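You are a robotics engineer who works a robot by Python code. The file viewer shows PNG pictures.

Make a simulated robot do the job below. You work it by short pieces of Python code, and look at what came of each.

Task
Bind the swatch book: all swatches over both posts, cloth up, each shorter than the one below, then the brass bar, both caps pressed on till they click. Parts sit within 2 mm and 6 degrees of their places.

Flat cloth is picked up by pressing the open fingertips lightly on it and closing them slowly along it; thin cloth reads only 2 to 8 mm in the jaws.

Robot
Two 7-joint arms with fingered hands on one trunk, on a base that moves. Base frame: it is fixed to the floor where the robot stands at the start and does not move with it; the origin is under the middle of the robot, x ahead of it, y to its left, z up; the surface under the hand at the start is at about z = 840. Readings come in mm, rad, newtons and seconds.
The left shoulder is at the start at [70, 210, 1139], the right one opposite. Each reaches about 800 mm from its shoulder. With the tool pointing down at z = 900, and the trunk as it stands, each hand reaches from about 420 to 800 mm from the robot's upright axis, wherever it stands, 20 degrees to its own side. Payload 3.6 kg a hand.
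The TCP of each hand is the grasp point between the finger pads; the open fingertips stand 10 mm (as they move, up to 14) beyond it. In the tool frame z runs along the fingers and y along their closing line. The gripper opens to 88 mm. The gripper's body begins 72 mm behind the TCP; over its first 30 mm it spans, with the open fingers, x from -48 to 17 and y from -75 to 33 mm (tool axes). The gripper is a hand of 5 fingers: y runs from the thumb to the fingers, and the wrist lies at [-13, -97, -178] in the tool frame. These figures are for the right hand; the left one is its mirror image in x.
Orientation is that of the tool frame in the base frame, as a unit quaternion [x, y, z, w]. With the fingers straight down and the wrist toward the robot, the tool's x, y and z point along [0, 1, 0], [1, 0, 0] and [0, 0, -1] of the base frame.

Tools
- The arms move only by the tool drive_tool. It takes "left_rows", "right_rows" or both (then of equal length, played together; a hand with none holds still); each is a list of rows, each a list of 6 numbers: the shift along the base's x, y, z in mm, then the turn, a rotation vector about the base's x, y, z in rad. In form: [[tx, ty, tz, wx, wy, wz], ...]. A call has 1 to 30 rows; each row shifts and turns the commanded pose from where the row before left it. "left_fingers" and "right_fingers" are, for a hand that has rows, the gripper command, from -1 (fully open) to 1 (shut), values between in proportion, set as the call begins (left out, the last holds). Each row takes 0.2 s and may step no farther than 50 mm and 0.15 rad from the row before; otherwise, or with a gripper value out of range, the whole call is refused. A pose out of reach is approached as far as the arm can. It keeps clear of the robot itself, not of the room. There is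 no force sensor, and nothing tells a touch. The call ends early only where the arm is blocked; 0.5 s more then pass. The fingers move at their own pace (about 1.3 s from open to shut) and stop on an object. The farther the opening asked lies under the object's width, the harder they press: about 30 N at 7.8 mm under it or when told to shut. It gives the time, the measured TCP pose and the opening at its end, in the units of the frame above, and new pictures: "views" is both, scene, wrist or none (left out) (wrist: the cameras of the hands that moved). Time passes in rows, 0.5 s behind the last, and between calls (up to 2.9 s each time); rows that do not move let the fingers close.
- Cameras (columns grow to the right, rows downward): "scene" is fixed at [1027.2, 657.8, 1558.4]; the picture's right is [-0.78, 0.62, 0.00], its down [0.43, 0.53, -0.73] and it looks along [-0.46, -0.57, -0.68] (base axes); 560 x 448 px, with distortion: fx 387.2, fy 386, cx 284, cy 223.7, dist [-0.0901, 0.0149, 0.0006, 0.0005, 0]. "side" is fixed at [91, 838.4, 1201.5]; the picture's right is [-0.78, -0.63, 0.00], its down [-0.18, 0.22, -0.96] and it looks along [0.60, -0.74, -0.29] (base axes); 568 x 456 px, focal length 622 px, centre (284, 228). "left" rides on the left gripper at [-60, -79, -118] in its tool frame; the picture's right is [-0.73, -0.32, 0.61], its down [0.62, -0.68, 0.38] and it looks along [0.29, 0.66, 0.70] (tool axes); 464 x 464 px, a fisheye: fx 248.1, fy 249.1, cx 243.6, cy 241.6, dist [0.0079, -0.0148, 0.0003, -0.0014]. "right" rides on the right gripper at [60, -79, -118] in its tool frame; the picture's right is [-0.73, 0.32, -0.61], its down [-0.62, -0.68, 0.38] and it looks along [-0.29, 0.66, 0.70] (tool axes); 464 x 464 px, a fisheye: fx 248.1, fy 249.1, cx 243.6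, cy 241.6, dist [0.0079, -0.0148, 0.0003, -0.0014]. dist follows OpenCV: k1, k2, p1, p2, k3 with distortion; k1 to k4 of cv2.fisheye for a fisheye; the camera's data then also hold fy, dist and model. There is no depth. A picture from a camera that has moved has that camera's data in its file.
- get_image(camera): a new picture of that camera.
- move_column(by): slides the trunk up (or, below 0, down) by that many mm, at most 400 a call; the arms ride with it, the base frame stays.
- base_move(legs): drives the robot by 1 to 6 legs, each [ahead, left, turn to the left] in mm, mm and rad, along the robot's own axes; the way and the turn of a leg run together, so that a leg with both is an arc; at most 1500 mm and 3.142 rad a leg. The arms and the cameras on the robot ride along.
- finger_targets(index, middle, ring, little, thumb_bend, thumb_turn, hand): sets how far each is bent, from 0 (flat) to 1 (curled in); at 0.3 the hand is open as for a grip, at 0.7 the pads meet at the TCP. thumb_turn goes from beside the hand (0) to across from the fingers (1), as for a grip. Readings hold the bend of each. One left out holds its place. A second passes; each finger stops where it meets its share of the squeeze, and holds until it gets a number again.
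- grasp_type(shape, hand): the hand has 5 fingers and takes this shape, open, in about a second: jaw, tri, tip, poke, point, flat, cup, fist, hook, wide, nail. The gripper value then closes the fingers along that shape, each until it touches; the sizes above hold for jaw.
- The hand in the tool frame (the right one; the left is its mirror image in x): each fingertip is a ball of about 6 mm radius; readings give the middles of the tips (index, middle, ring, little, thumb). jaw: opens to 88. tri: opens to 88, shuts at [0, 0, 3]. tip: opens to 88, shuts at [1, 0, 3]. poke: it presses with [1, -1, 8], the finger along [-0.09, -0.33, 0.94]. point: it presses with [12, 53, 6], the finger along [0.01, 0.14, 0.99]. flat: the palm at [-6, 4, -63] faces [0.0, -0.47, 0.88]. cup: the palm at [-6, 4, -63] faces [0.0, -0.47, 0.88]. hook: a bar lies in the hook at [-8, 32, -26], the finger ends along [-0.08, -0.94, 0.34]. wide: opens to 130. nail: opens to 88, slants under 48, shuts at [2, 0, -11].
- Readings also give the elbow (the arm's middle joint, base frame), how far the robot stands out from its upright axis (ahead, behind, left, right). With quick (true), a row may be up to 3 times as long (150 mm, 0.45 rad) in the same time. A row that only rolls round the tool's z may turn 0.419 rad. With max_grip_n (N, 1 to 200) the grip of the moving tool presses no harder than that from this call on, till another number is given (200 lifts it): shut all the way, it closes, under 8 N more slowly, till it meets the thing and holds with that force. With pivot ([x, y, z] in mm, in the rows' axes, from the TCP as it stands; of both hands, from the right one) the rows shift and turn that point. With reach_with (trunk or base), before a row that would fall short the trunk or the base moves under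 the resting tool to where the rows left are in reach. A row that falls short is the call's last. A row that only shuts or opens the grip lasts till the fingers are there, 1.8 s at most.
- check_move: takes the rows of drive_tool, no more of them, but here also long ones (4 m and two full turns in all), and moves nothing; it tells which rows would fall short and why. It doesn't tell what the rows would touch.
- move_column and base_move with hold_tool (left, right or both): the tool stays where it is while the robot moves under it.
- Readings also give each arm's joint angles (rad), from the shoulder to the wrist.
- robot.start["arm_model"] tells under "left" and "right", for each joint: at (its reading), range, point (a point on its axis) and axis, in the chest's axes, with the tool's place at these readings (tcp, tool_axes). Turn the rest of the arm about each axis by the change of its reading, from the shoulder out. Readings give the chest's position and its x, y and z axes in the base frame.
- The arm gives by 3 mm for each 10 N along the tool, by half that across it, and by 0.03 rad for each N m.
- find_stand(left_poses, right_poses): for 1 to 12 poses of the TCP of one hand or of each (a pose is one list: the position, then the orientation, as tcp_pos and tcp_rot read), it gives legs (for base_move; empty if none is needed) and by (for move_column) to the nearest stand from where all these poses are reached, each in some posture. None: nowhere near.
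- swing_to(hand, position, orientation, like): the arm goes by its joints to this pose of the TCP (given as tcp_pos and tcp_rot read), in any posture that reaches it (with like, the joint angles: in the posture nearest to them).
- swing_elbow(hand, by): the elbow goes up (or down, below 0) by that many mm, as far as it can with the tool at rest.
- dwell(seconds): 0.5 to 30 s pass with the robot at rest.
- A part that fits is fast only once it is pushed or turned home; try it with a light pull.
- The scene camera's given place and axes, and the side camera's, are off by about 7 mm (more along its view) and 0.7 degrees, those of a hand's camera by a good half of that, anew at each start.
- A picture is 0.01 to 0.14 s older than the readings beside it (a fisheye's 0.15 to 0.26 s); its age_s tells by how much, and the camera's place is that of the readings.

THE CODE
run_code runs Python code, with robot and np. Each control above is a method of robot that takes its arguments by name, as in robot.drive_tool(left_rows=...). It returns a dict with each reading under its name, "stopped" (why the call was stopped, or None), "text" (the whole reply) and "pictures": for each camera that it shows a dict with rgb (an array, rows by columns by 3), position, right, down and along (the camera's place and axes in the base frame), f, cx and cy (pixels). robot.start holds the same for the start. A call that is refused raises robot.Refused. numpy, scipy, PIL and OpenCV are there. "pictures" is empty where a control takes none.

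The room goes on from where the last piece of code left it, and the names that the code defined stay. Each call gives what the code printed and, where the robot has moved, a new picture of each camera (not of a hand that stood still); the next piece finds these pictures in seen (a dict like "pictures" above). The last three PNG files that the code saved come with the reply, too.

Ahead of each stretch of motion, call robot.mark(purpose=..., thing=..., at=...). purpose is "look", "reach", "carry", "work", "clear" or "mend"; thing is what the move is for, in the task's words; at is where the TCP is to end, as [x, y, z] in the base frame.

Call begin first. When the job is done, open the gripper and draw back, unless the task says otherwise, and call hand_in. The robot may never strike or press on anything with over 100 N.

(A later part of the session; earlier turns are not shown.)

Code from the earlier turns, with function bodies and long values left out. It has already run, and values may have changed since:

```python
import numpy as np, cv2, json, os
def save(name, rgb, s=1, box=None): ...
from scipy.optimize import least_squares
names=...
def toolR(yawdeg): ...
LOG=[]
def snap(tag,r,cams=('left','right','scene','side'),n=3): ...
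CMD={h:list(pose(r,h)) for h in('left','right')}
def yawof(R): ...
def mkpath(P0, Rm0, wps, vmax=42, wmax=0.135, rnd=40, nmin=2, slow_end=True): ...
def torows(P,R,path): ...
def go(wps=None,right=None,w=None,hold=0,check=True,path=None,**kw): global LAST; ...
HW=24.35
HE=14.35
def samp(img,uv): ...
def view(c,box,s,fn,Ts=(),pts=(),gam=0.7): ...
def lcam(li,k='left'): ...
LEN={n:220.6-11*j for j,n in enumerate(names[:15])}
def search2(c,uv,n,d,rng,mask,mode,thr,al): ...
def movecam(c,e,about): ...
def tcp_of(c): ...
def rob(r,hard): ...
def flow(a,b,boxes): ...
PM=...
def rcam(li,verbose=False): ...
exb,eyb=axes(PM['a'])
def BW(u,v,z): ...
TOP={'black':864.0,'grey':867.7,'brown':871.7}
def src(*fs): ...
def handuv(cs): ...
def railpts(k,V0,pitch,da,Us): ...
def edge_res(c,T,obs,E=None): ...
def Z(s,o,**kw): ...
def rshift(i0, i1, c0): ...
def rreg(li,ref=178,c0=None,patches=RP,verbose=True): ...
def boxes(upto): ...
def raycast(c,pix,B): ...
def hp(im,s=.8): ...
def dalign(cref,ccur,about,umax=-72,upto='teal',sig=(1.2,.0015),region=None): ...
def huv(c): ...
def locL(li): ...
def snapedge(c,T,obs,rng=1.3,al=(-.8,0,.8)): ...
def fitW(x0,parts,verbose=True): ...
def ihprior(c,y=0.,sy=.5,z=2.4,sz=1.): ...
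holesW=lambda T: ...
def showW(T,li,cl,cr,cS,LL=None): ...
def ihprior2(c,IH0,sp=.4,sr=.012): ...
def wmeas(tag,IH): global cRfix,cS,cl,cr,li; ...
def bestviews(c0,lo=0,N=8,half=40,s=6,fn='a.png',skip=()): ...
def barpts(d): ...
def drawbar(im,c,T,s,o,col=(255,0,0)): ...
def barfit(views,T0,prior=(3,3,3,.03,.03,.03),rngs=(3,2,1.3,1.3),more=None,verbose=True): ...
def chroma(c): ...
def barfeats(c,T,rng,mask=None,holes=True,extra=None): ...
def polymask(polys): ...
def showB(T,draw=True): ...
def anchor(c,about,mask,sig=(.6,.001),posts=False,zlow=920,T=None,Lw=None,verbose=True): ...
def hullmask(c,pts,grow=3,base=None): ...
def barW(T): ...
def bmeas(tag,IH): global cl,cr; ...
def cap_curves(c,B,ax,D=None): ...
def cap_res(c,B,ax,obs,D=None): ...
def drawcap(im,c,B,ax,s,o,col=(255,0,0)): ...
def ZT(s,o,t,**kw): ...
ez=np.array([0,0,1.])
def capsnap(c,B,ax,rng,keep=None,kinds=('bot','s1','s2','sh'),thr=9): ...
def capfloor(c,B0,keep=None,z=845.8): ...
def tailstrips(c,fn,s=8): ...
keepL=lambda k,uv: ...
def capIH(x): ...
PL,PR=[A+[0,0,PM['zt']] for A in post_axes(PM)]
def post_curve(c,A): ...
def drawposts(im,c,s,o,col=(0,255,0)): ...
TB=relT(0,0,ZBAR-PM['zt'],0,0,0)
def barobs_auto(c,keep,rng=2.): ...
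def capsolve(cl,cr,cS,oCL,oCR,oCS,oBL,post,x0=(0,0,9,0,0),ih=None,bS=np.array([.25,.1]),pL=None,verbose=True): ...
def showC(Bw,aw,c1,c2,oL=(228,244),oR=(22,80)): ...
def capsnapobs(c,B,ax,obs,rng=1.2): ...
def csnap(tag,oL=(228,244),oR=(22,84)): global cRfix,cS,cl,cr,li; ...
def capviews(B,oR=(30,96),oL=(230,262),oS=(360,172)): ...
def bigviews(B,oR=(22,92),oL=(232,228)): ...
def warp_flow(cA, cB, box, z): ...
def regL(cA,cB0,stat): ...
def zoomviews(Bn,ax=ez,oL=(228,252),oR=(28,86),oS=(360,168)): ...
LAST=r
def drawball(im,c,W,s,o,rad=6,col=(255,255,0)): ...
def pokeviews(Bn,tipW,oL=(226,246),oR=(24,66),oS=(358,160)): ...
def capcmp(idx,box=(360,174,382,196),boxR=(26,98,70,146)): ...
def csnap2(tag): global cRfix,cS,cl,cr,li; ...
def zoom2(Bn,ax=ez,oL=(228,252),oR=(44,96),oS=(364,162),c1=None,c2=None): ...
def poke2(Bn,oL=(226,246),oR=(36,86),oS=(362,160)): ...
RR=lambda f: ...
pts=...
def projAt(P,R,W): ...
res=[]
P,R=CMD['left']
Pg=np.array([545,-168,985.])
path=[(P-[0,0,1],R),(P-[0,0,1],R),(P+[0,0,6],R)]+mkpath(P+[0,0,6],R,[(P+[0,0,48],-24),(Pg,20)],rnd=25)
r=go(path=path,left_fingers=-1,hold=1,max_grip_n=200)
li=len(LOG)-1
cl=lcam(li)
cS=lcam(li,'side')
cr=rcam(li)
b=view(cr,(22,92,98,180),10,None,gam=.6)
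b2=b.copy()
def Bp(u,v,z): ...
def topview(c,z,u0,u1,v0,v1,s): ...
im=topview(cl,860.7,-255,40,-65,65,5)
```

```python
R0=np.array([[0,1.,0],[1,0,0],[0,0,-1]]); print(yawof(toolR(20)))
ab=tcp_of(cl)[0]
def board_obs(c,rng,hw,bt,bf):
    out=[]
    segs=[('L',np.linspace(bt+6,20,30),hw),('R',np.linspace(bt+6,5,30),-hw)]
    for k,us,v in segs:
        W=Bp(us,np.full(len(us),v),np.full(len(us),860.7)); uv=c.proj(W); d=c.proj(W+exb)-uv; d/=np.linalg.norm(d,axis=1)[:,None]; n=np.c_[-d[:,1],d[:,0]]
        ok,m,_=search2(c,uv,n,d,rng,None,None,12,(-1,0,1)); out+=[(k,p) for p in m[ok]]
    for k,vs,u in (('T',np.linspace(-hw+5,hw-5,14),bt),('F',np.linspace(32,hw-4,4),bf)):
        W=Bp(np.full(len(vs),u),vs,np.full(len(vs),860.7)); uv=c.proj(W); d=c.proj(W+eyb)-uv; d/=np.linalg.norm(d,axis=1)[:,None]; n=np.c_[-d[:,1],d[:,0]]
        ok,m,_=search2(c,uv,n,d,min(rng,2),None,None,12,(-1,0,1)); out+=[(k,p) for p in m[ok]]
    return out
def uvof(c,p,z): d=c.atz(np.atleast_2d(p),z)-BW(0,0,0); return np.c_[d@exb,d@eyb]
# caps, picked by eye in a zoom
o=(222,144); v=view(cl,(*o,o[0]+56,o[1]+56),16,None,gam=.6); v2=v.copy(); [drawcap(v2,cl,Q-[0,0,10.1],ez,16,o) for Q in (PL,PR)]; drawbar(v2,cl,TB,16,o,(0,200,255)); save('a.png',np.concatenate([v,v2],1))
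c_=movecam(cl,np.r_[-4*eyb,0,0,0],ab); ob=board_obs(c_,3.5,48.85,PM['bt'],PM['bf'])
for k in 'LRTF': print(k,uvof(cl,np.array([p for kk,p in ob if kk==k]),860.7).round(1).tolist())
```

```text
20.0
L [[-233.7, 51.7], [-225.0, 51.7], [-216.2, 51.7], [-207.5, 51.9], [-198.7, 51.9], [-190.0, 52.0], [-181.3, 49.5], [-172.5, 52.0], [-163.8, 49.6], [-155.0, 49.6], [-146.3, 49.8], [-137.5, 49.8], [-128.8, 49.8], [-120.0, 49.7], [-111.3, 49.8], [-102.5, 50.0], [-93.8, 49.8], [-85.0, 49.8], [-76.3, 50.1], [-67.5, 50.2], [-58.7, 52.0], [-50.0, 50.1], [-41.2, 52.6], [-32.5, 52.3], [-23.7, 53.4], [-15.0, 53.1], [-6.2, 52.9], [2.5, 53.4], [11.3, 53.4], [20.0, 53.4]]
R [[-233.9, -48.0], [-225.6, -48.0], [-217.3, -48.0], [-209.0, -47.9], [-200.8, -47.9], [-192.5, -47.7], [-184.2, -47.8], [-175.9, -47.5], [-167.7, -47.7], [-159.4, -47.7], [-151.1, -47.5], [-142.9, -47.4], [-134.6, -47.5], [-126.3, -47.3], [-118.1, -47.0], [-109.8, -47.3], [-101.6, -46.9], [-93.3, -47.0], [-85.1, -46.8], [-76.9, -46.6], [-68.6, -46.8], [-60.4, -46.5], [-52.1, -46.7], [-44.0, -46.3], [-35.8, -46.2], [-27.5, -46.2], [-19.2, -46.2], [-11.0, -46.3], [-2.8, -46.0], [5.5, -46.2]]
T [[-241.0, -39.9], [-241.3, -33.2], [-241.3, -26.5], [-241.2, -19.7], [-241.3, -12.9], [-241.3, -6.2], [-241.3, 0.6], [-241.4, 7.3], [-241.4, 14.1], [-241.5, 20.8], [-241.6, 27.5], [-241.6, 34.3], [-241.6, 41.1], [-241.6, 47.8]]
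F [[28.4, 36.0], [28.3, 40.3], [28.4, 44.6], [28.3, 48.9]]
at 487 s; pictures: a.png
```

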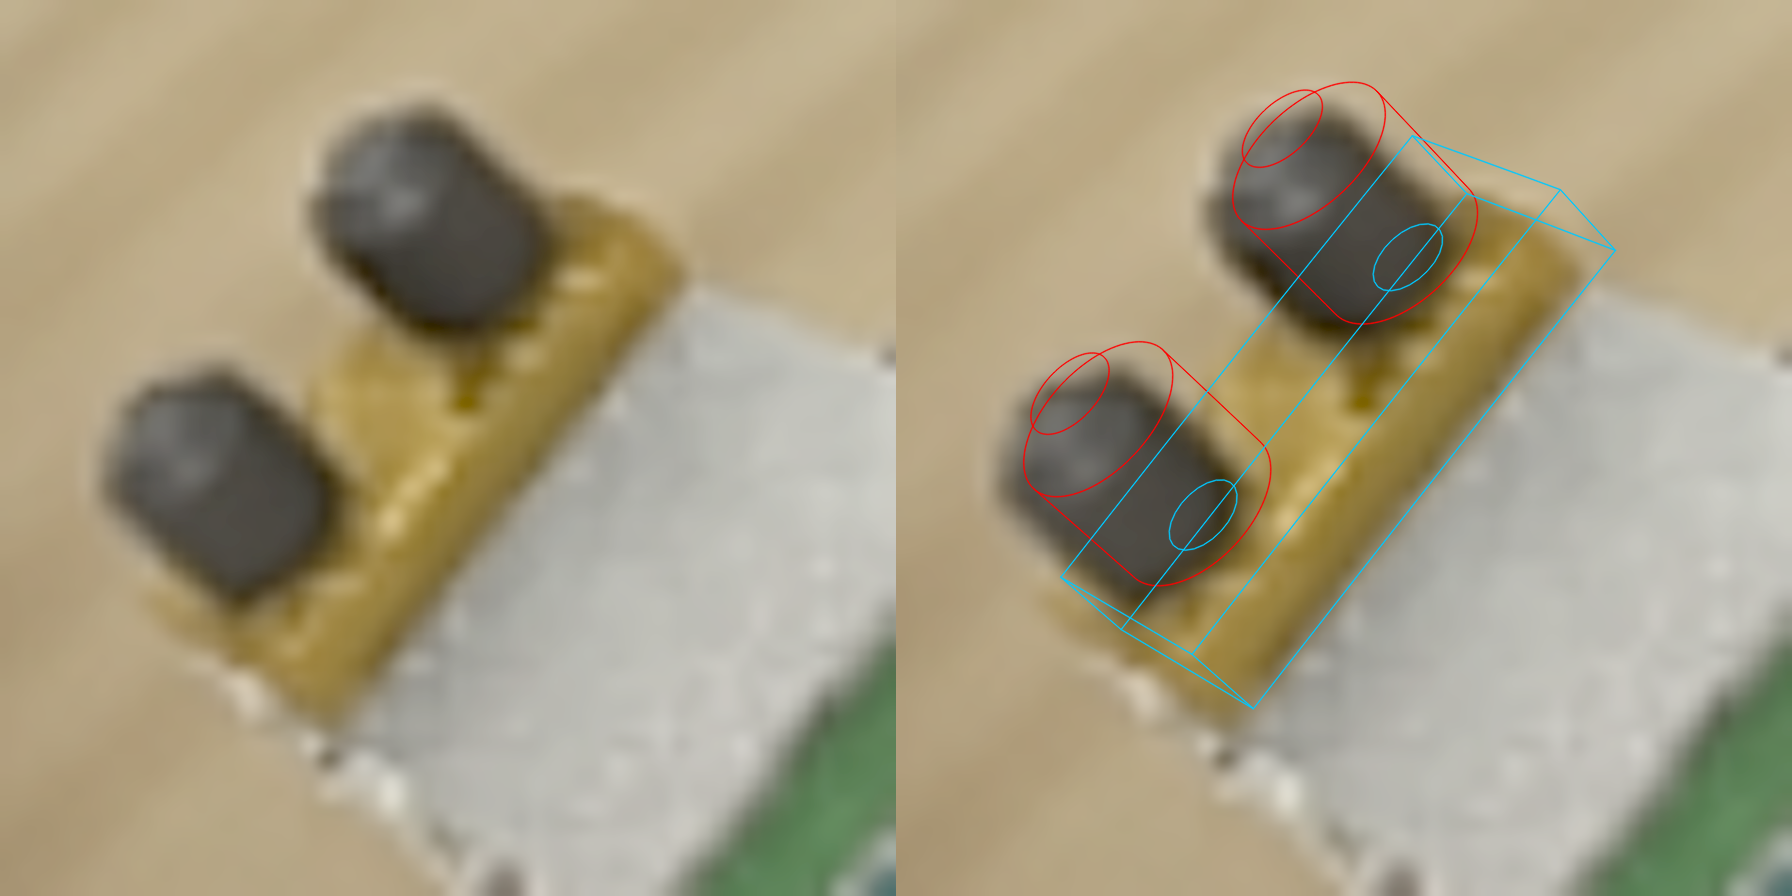

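```python
def reg_board(i,verbose=True):
    c0=lcam(i); ab=tcp_of(c0)[0]; hw=48.85; c=c0
    def edges(c,rng):
        out=[]; cv=(c.pos-BW(0,0,0))@eyb
        for k,sg in (('L',1),('R',-1)):
            z=842.8 if sg*cv>hw+5 else 860.4
            us=np.linspace(-232,22,50); W=Bp(us,np.full(50,sg*hw),np.full(50,z)); uv=c.proj(W); d=c.proj(W+exb)-uv; d/=np.linalg.norm(d,axis=1)[:,None]; n=np.c_[-d[:,1],d[:,0]]
            n*=np.sign(((c.proj(W+sg*eyb)-uv)*n).sum(1))[:,None]
            ok,m,_=search2(c,uv,n,d,rng,None,np.full(50,3),12,(-1,0,1))
            _,idx=raycast(c,uv,boxes('white')); ok&=(idx<=0)&(uv[:,0]>(240 if i==li else 275))
            out+=[(sg,z,p) for p in m[ok]]
        return out
    for rng in (4,1.5):
        ob=edges(c,rng)
        def f(e):
            cc=movecam(c0,e[:6],ab); r_=np.array([uvof(cc,p,z)[0,1]-sg*e[6] for sg,z,p in ob])
            return np.r_[rob(r_/.25,True),e[:3]/1.2,e[3:6]/.005,(e[6]-hw)/.3]
        s=least_squares(f,np.r_[np.zeros(6),hw],x_scale=[1,1,1,.005,.005,.005,1]); c=movecam(c0,s.x[:6],ab)
    if verbose: print(i,LOG[i][0],'n',sum(o[0]>0 for o in ob),sum(o[0]<0 for o in ob),'e',s.x[:3].round(1),(s.x[3:6]*1e3).round(1),'hw',s.x[6].round(2),'res',np.abs(s.fun[:len(ob)]).mean().round(2),'cam v',((c.pos-BW(0,0,0))@eyb).round())
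    return c
def tail_off(c):
    out={}; cv=(c.pos-BW(0,0,0))@eyb
    for m in names[:15]:
        us=HE-LEN[m]+np.linspace(2.5,8.5,6); vs=[]
        for sg in (1,-1):
            W=Bp(us,np.full(6,sg*HW),np.full(6,TOP[m])); uv=c.proj(W)
            if uv[:,0].max()>457 or np.hypot(*(uv-[243.6,241.6]).T).max()>248: vs.append(np.nan); continue
            ts=np.arange(-6,5.01,.1); pr=np.mean([samp(np.asarray(c.rgb).astype(float),c.proj(w+ts[:,None]*sg*eyb)) for w in W],0)
            ref=pr[:15].mean(0); dd=np.linalg.norm(pr-ref,axis=1); g=np.linalg.norm(pr[8:]-pr[:-8],axis=1); tt=ts[4:-4]; k=(tt>-4.2)&(tt<4.2); g=g*k
            pk=[j for j in range(1,len(g)-1) if g[j]>=g[j-1] and g[j]>=g[j+1] and g[j]>.4*g.max()]
            if not pk: vs.append(np.nan); continue
            j=pk[0]; w_=np.clip(g-.6*g[j],0,None)*(np.abs(tt-tt[j])<.7); vs.append(sg*(tt*w_).sum()/w_.sum())
        out[m]=vs
    return out
idx=[i for i in range(len(LOG)-14,len(LOG)) if LOG[i][0] in ('high_cap2','rel_cap2','poke near cap2','poke off cap2','pull cap2 b','final view')]
CR={i:reg_board(i) for i in idx}; TO={i:tail_off(CR[i]) for i in idx}
for m in names[:15][::-1]: print('%8s'%m,'  '.join('%5.1f %5.1f |'%tuple(TO[i][m]) for i in idx))
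save('a.png',np.concatenate([tailstrips(CR[i],None) for i in idx[-3:]],1))
```

```text
225 high_cap2 n 5 30 e [ 0.1 -0.7 -1.5] [-1.7 -0.8  0.2] hw 49.22 res 0.32 cam v -9.0
228 rel_cap2 n 10 29 e [ 0.1 -0.3 -1.4] [-1.3  3.7  3. ] hw 49.22 res 0.35 cam v 14.0
229 poke near cap2 n 6 29 e [ 0.3 -1.6 -1.1] [-2.8 -0.7 -0.1] hw 49.15 res 0.33 cam v 14.0
231 poke off cap2 n 4 28 e [ 0.2 -1.2 -1.5] [-2.3 -4.1 -5.2] hw 49.24 res 0.24 cam v -11.0
235 pull cap2 b n 7 30 e [ 0.3 -1.7 -1.6] [-3.1 -1.5  0.5] hw 49.21 res 0.26 cam v -11.0
236 final view n 26 50 e [ 0.4 -2.3 -1.8] [-0.2 -4.4 -7.2] hw 49.52 res 0.38 cam v 51.0
   white   0.8   1.6 |    0.8   1.6 |    0.7   1.6 |    0.3   1.3 |    0.7   1.6 |    0.5   1.0 |
   green   0.9   1.5 |    0.9   1.7 |    0.9   1.7 |    0.5   1.5 |    0.9   1.7 |   -0.2  -4.0 |
    teal   1.1   1.9 |    1.1   1.3 |    1.1   1.5 |    0.7   1.6 |    1.2   1.9 |    4.0   1.4 |
    blue  -0.8   0.0 |   -0.8  -0.0 |   -0.8  -0.0 |   -1.2  -0.2 |   -0.3   0.1 |   -0.9  -0.7 |
  purple   0.6   0.7 |    0.4   1.2 |    0.5   1.2 |    0.1   0.3 |    0.5   0.8 |    0.3   0.5 |
    pink  -0.2   0.5 |   -0.3   0.4 |   -0.3   0.4 |   -0.5   0.2 |   -0.2   0.4 |   -0.8  -0.2 |
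     red   1.9   2.5 |    2.3   2.6 |    2.0   2.6 |    1.6   2.2 |    1.9   2.2 |    1.3   1.7 |
  orange   2.8   2.2 |    nan   nan |    nan   nan |    2.7   1.8 |    2.9   2.0 |    2.6   2.1 |
  yellow   nan   nan |    nan   nan |    nan   nan |    nan   nan |    nan   nan |    1.1   1.5 |
 mustard   nan   nan |    nan   nan |    nan   nan |    nan   nan |    nan   nan |    1.1   1.7 |
   cream   nan   nan |    nan   nan |    nan   nan |    nan   nan |    nan   nan |    1.0   1.5 |
     tan   nan   nan |    nan   nan |    nan   nan |    nan   nan |    nan   nan |    0.7   1.6 |
   brown   nan   nan |    nan   nan |    nan   nan |    nan   nan |    nan   nan |    0.4   2.0 |
    grey   nan   nan |    nan   nan |    nan   nan |    nan   nan |    nan   nan |   -1.9  -1.8 |
   black   nan   nan |    nan   nan |    nan   nan |    nan   nan |    nan   nan |   -2.0  -1.4 |
at 487 s; pictures: a.png
```

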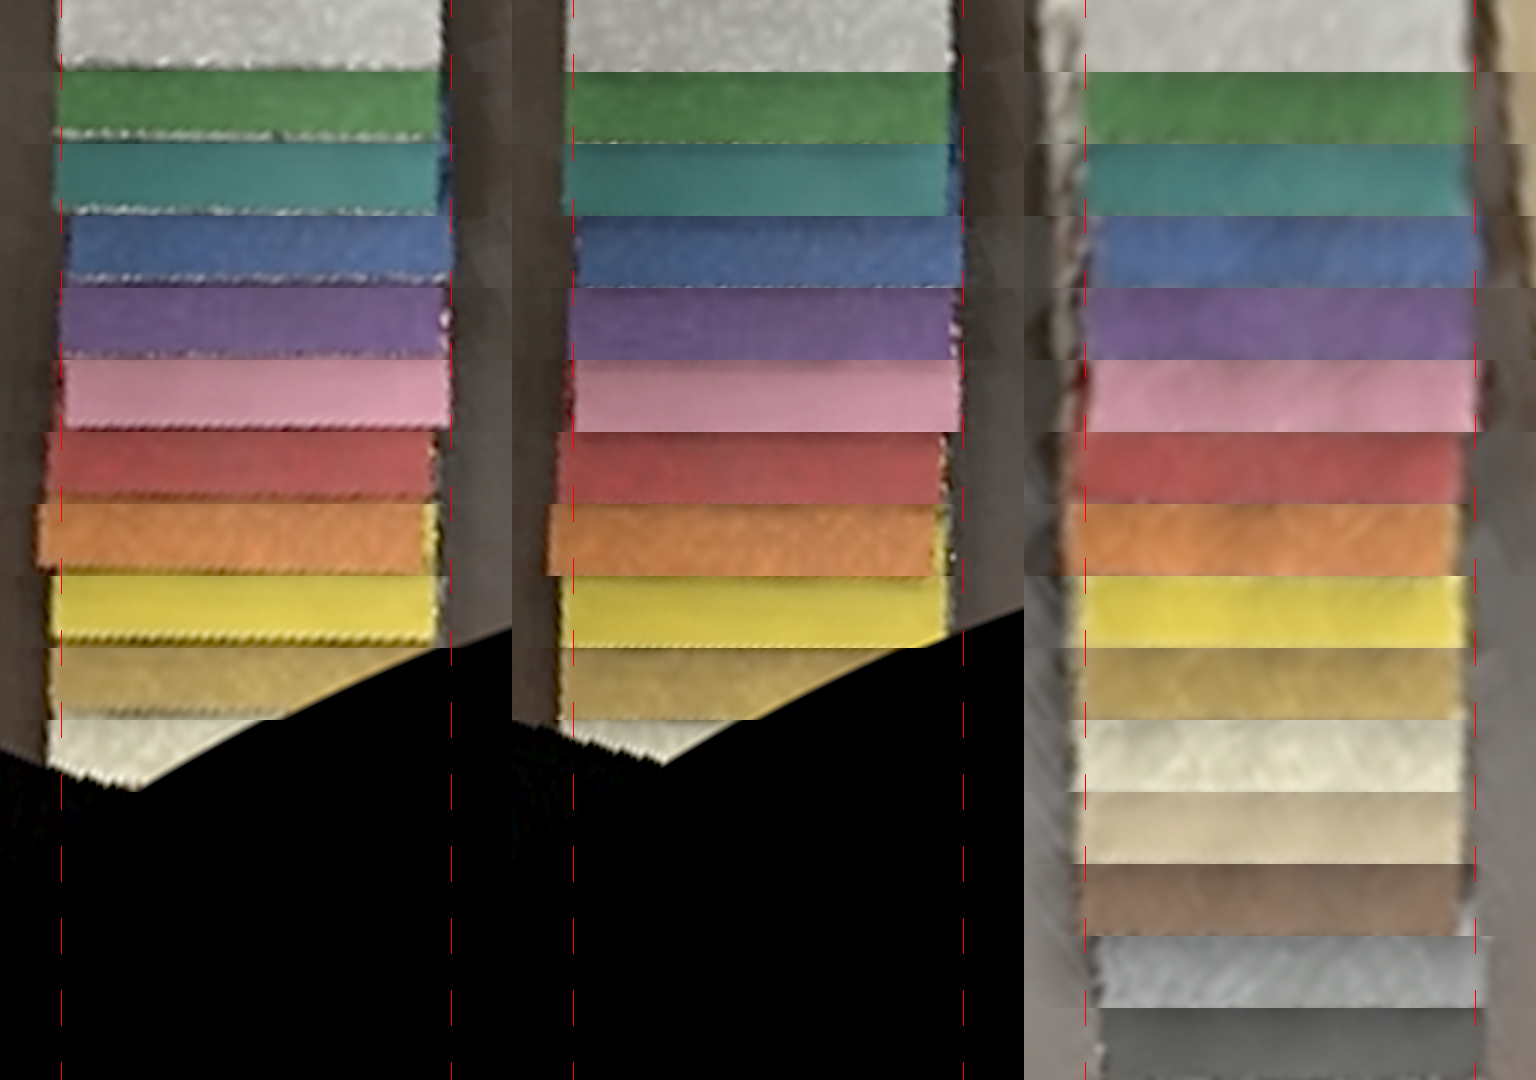

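```python
lf=li; r=robot.dwell(seconds=2); LAST=r
snap('final rest',r,('left','right','scene','side'),4); li=len(LOG)-1
print('side flow',flow(LOG[lf][2]['side']['rgb'],LOG[li][2]['side']['rgb'],[(363,175,383,193),(362,196,395,218),(400,195,440,218),(440,215,480,232),(345,213,372,236)]).round(2).tolist())
print('left flow',flow(LOG[lf][2]['left']['rgb'],LOG[li][2]['left']['rgb'],[(226,148,266,186),(270,170,330,230),(310,205,360,260),(360,235,412,292),(385,300,415,336)]).round(2).tolist())
print(r['left_tcp_pos'],r['left_gripper_width'],r['right_tcp_pos'],r['right_gripper_width'])
st=robot.start['pictures']; U8=lambda a:np.asarray(a).astype(np.uint8)
save('a.png',np.concatenate([U8(st['scene']['rgb']),U8(LOG[li][2]['scene']['rgb'])],1))
if 'side' in st: save('b.png',np.concatenate([U8(st['side']['rgb']),U8(LOG[li][2]['side']['rgb'])],1))
save('c.png',np.concatenate([view(lcam(i,'right'),(22,92,98,180),8,None,gam=.6) for i in (lf,li)],1))
```

```text
side flow [[0.03, -0.05, 0.99], [-0.03, -0.02, 0.97], [-0.02, 0.02, 0.99], [0.06, -0.07, 0.99], [-0.01, 0.01, 1.0]]
left flow [[0.38, -1.22, 0.98], [0.22, -1.31, 0.92], [-0.0, -1.29, 0.93], [-0.07, -1.17, 0.93], [-0.15, -1.23, 0.97]]
[545.0, -169.1, 985.8] 82.0 [739.8, -397.5, 963.8] 87.6
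at 489 s; pictures: scene, side, a.png, b.png, c.png
```

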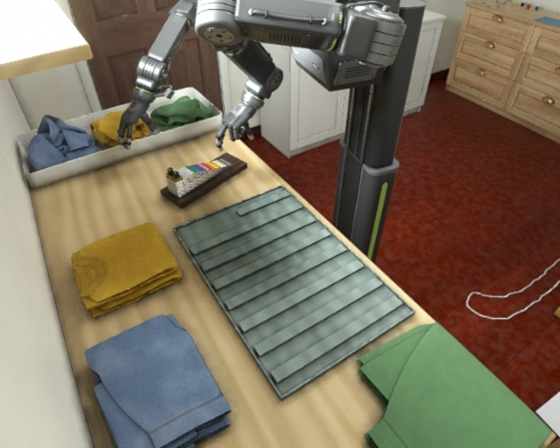

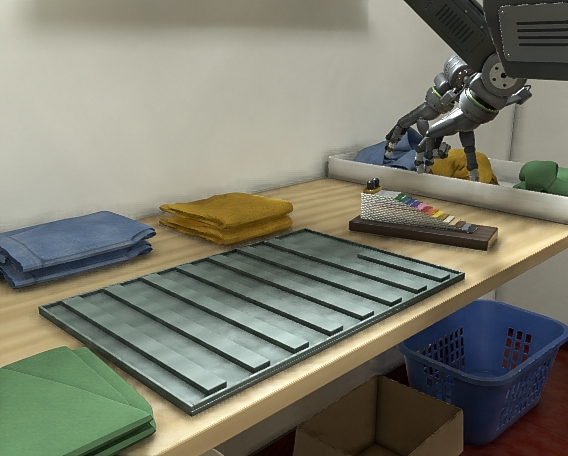

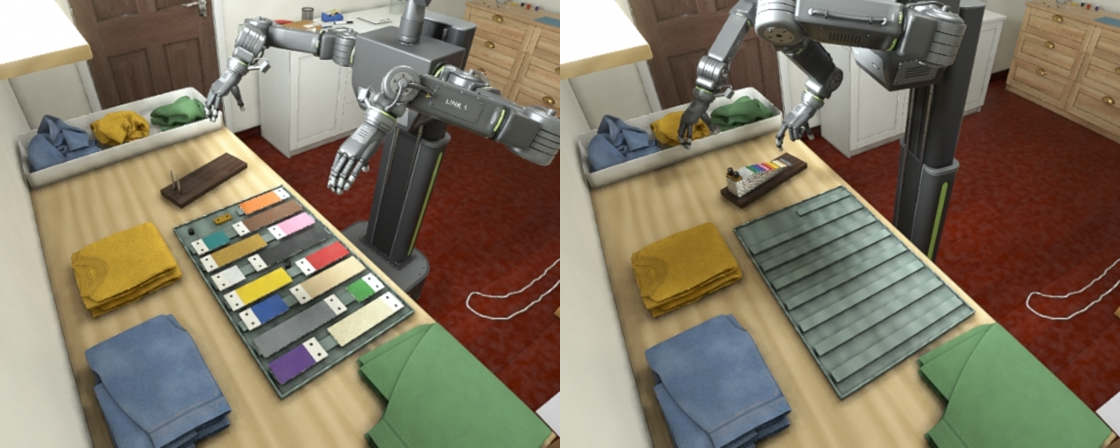

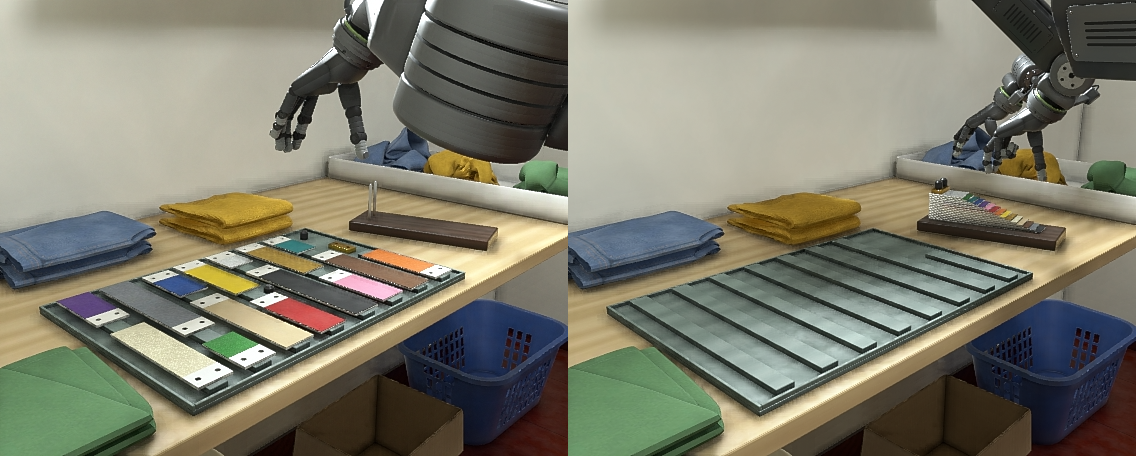

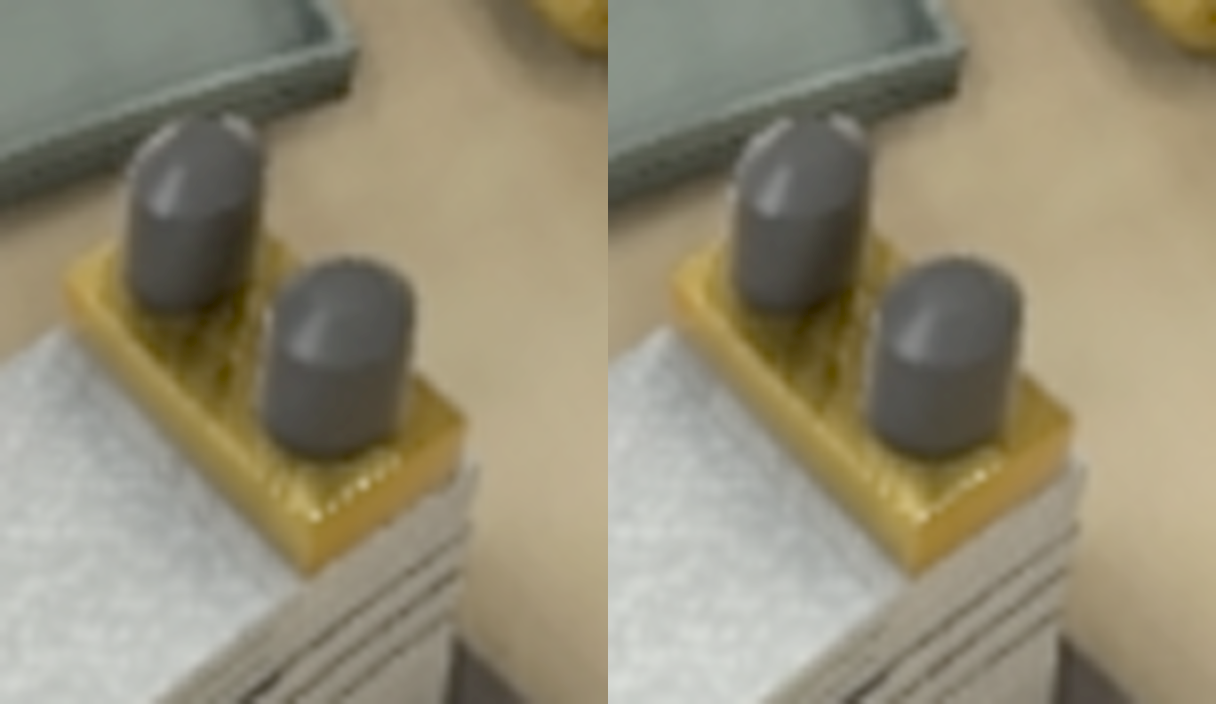

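Request:
hand_in()

```text
Handed in.
```

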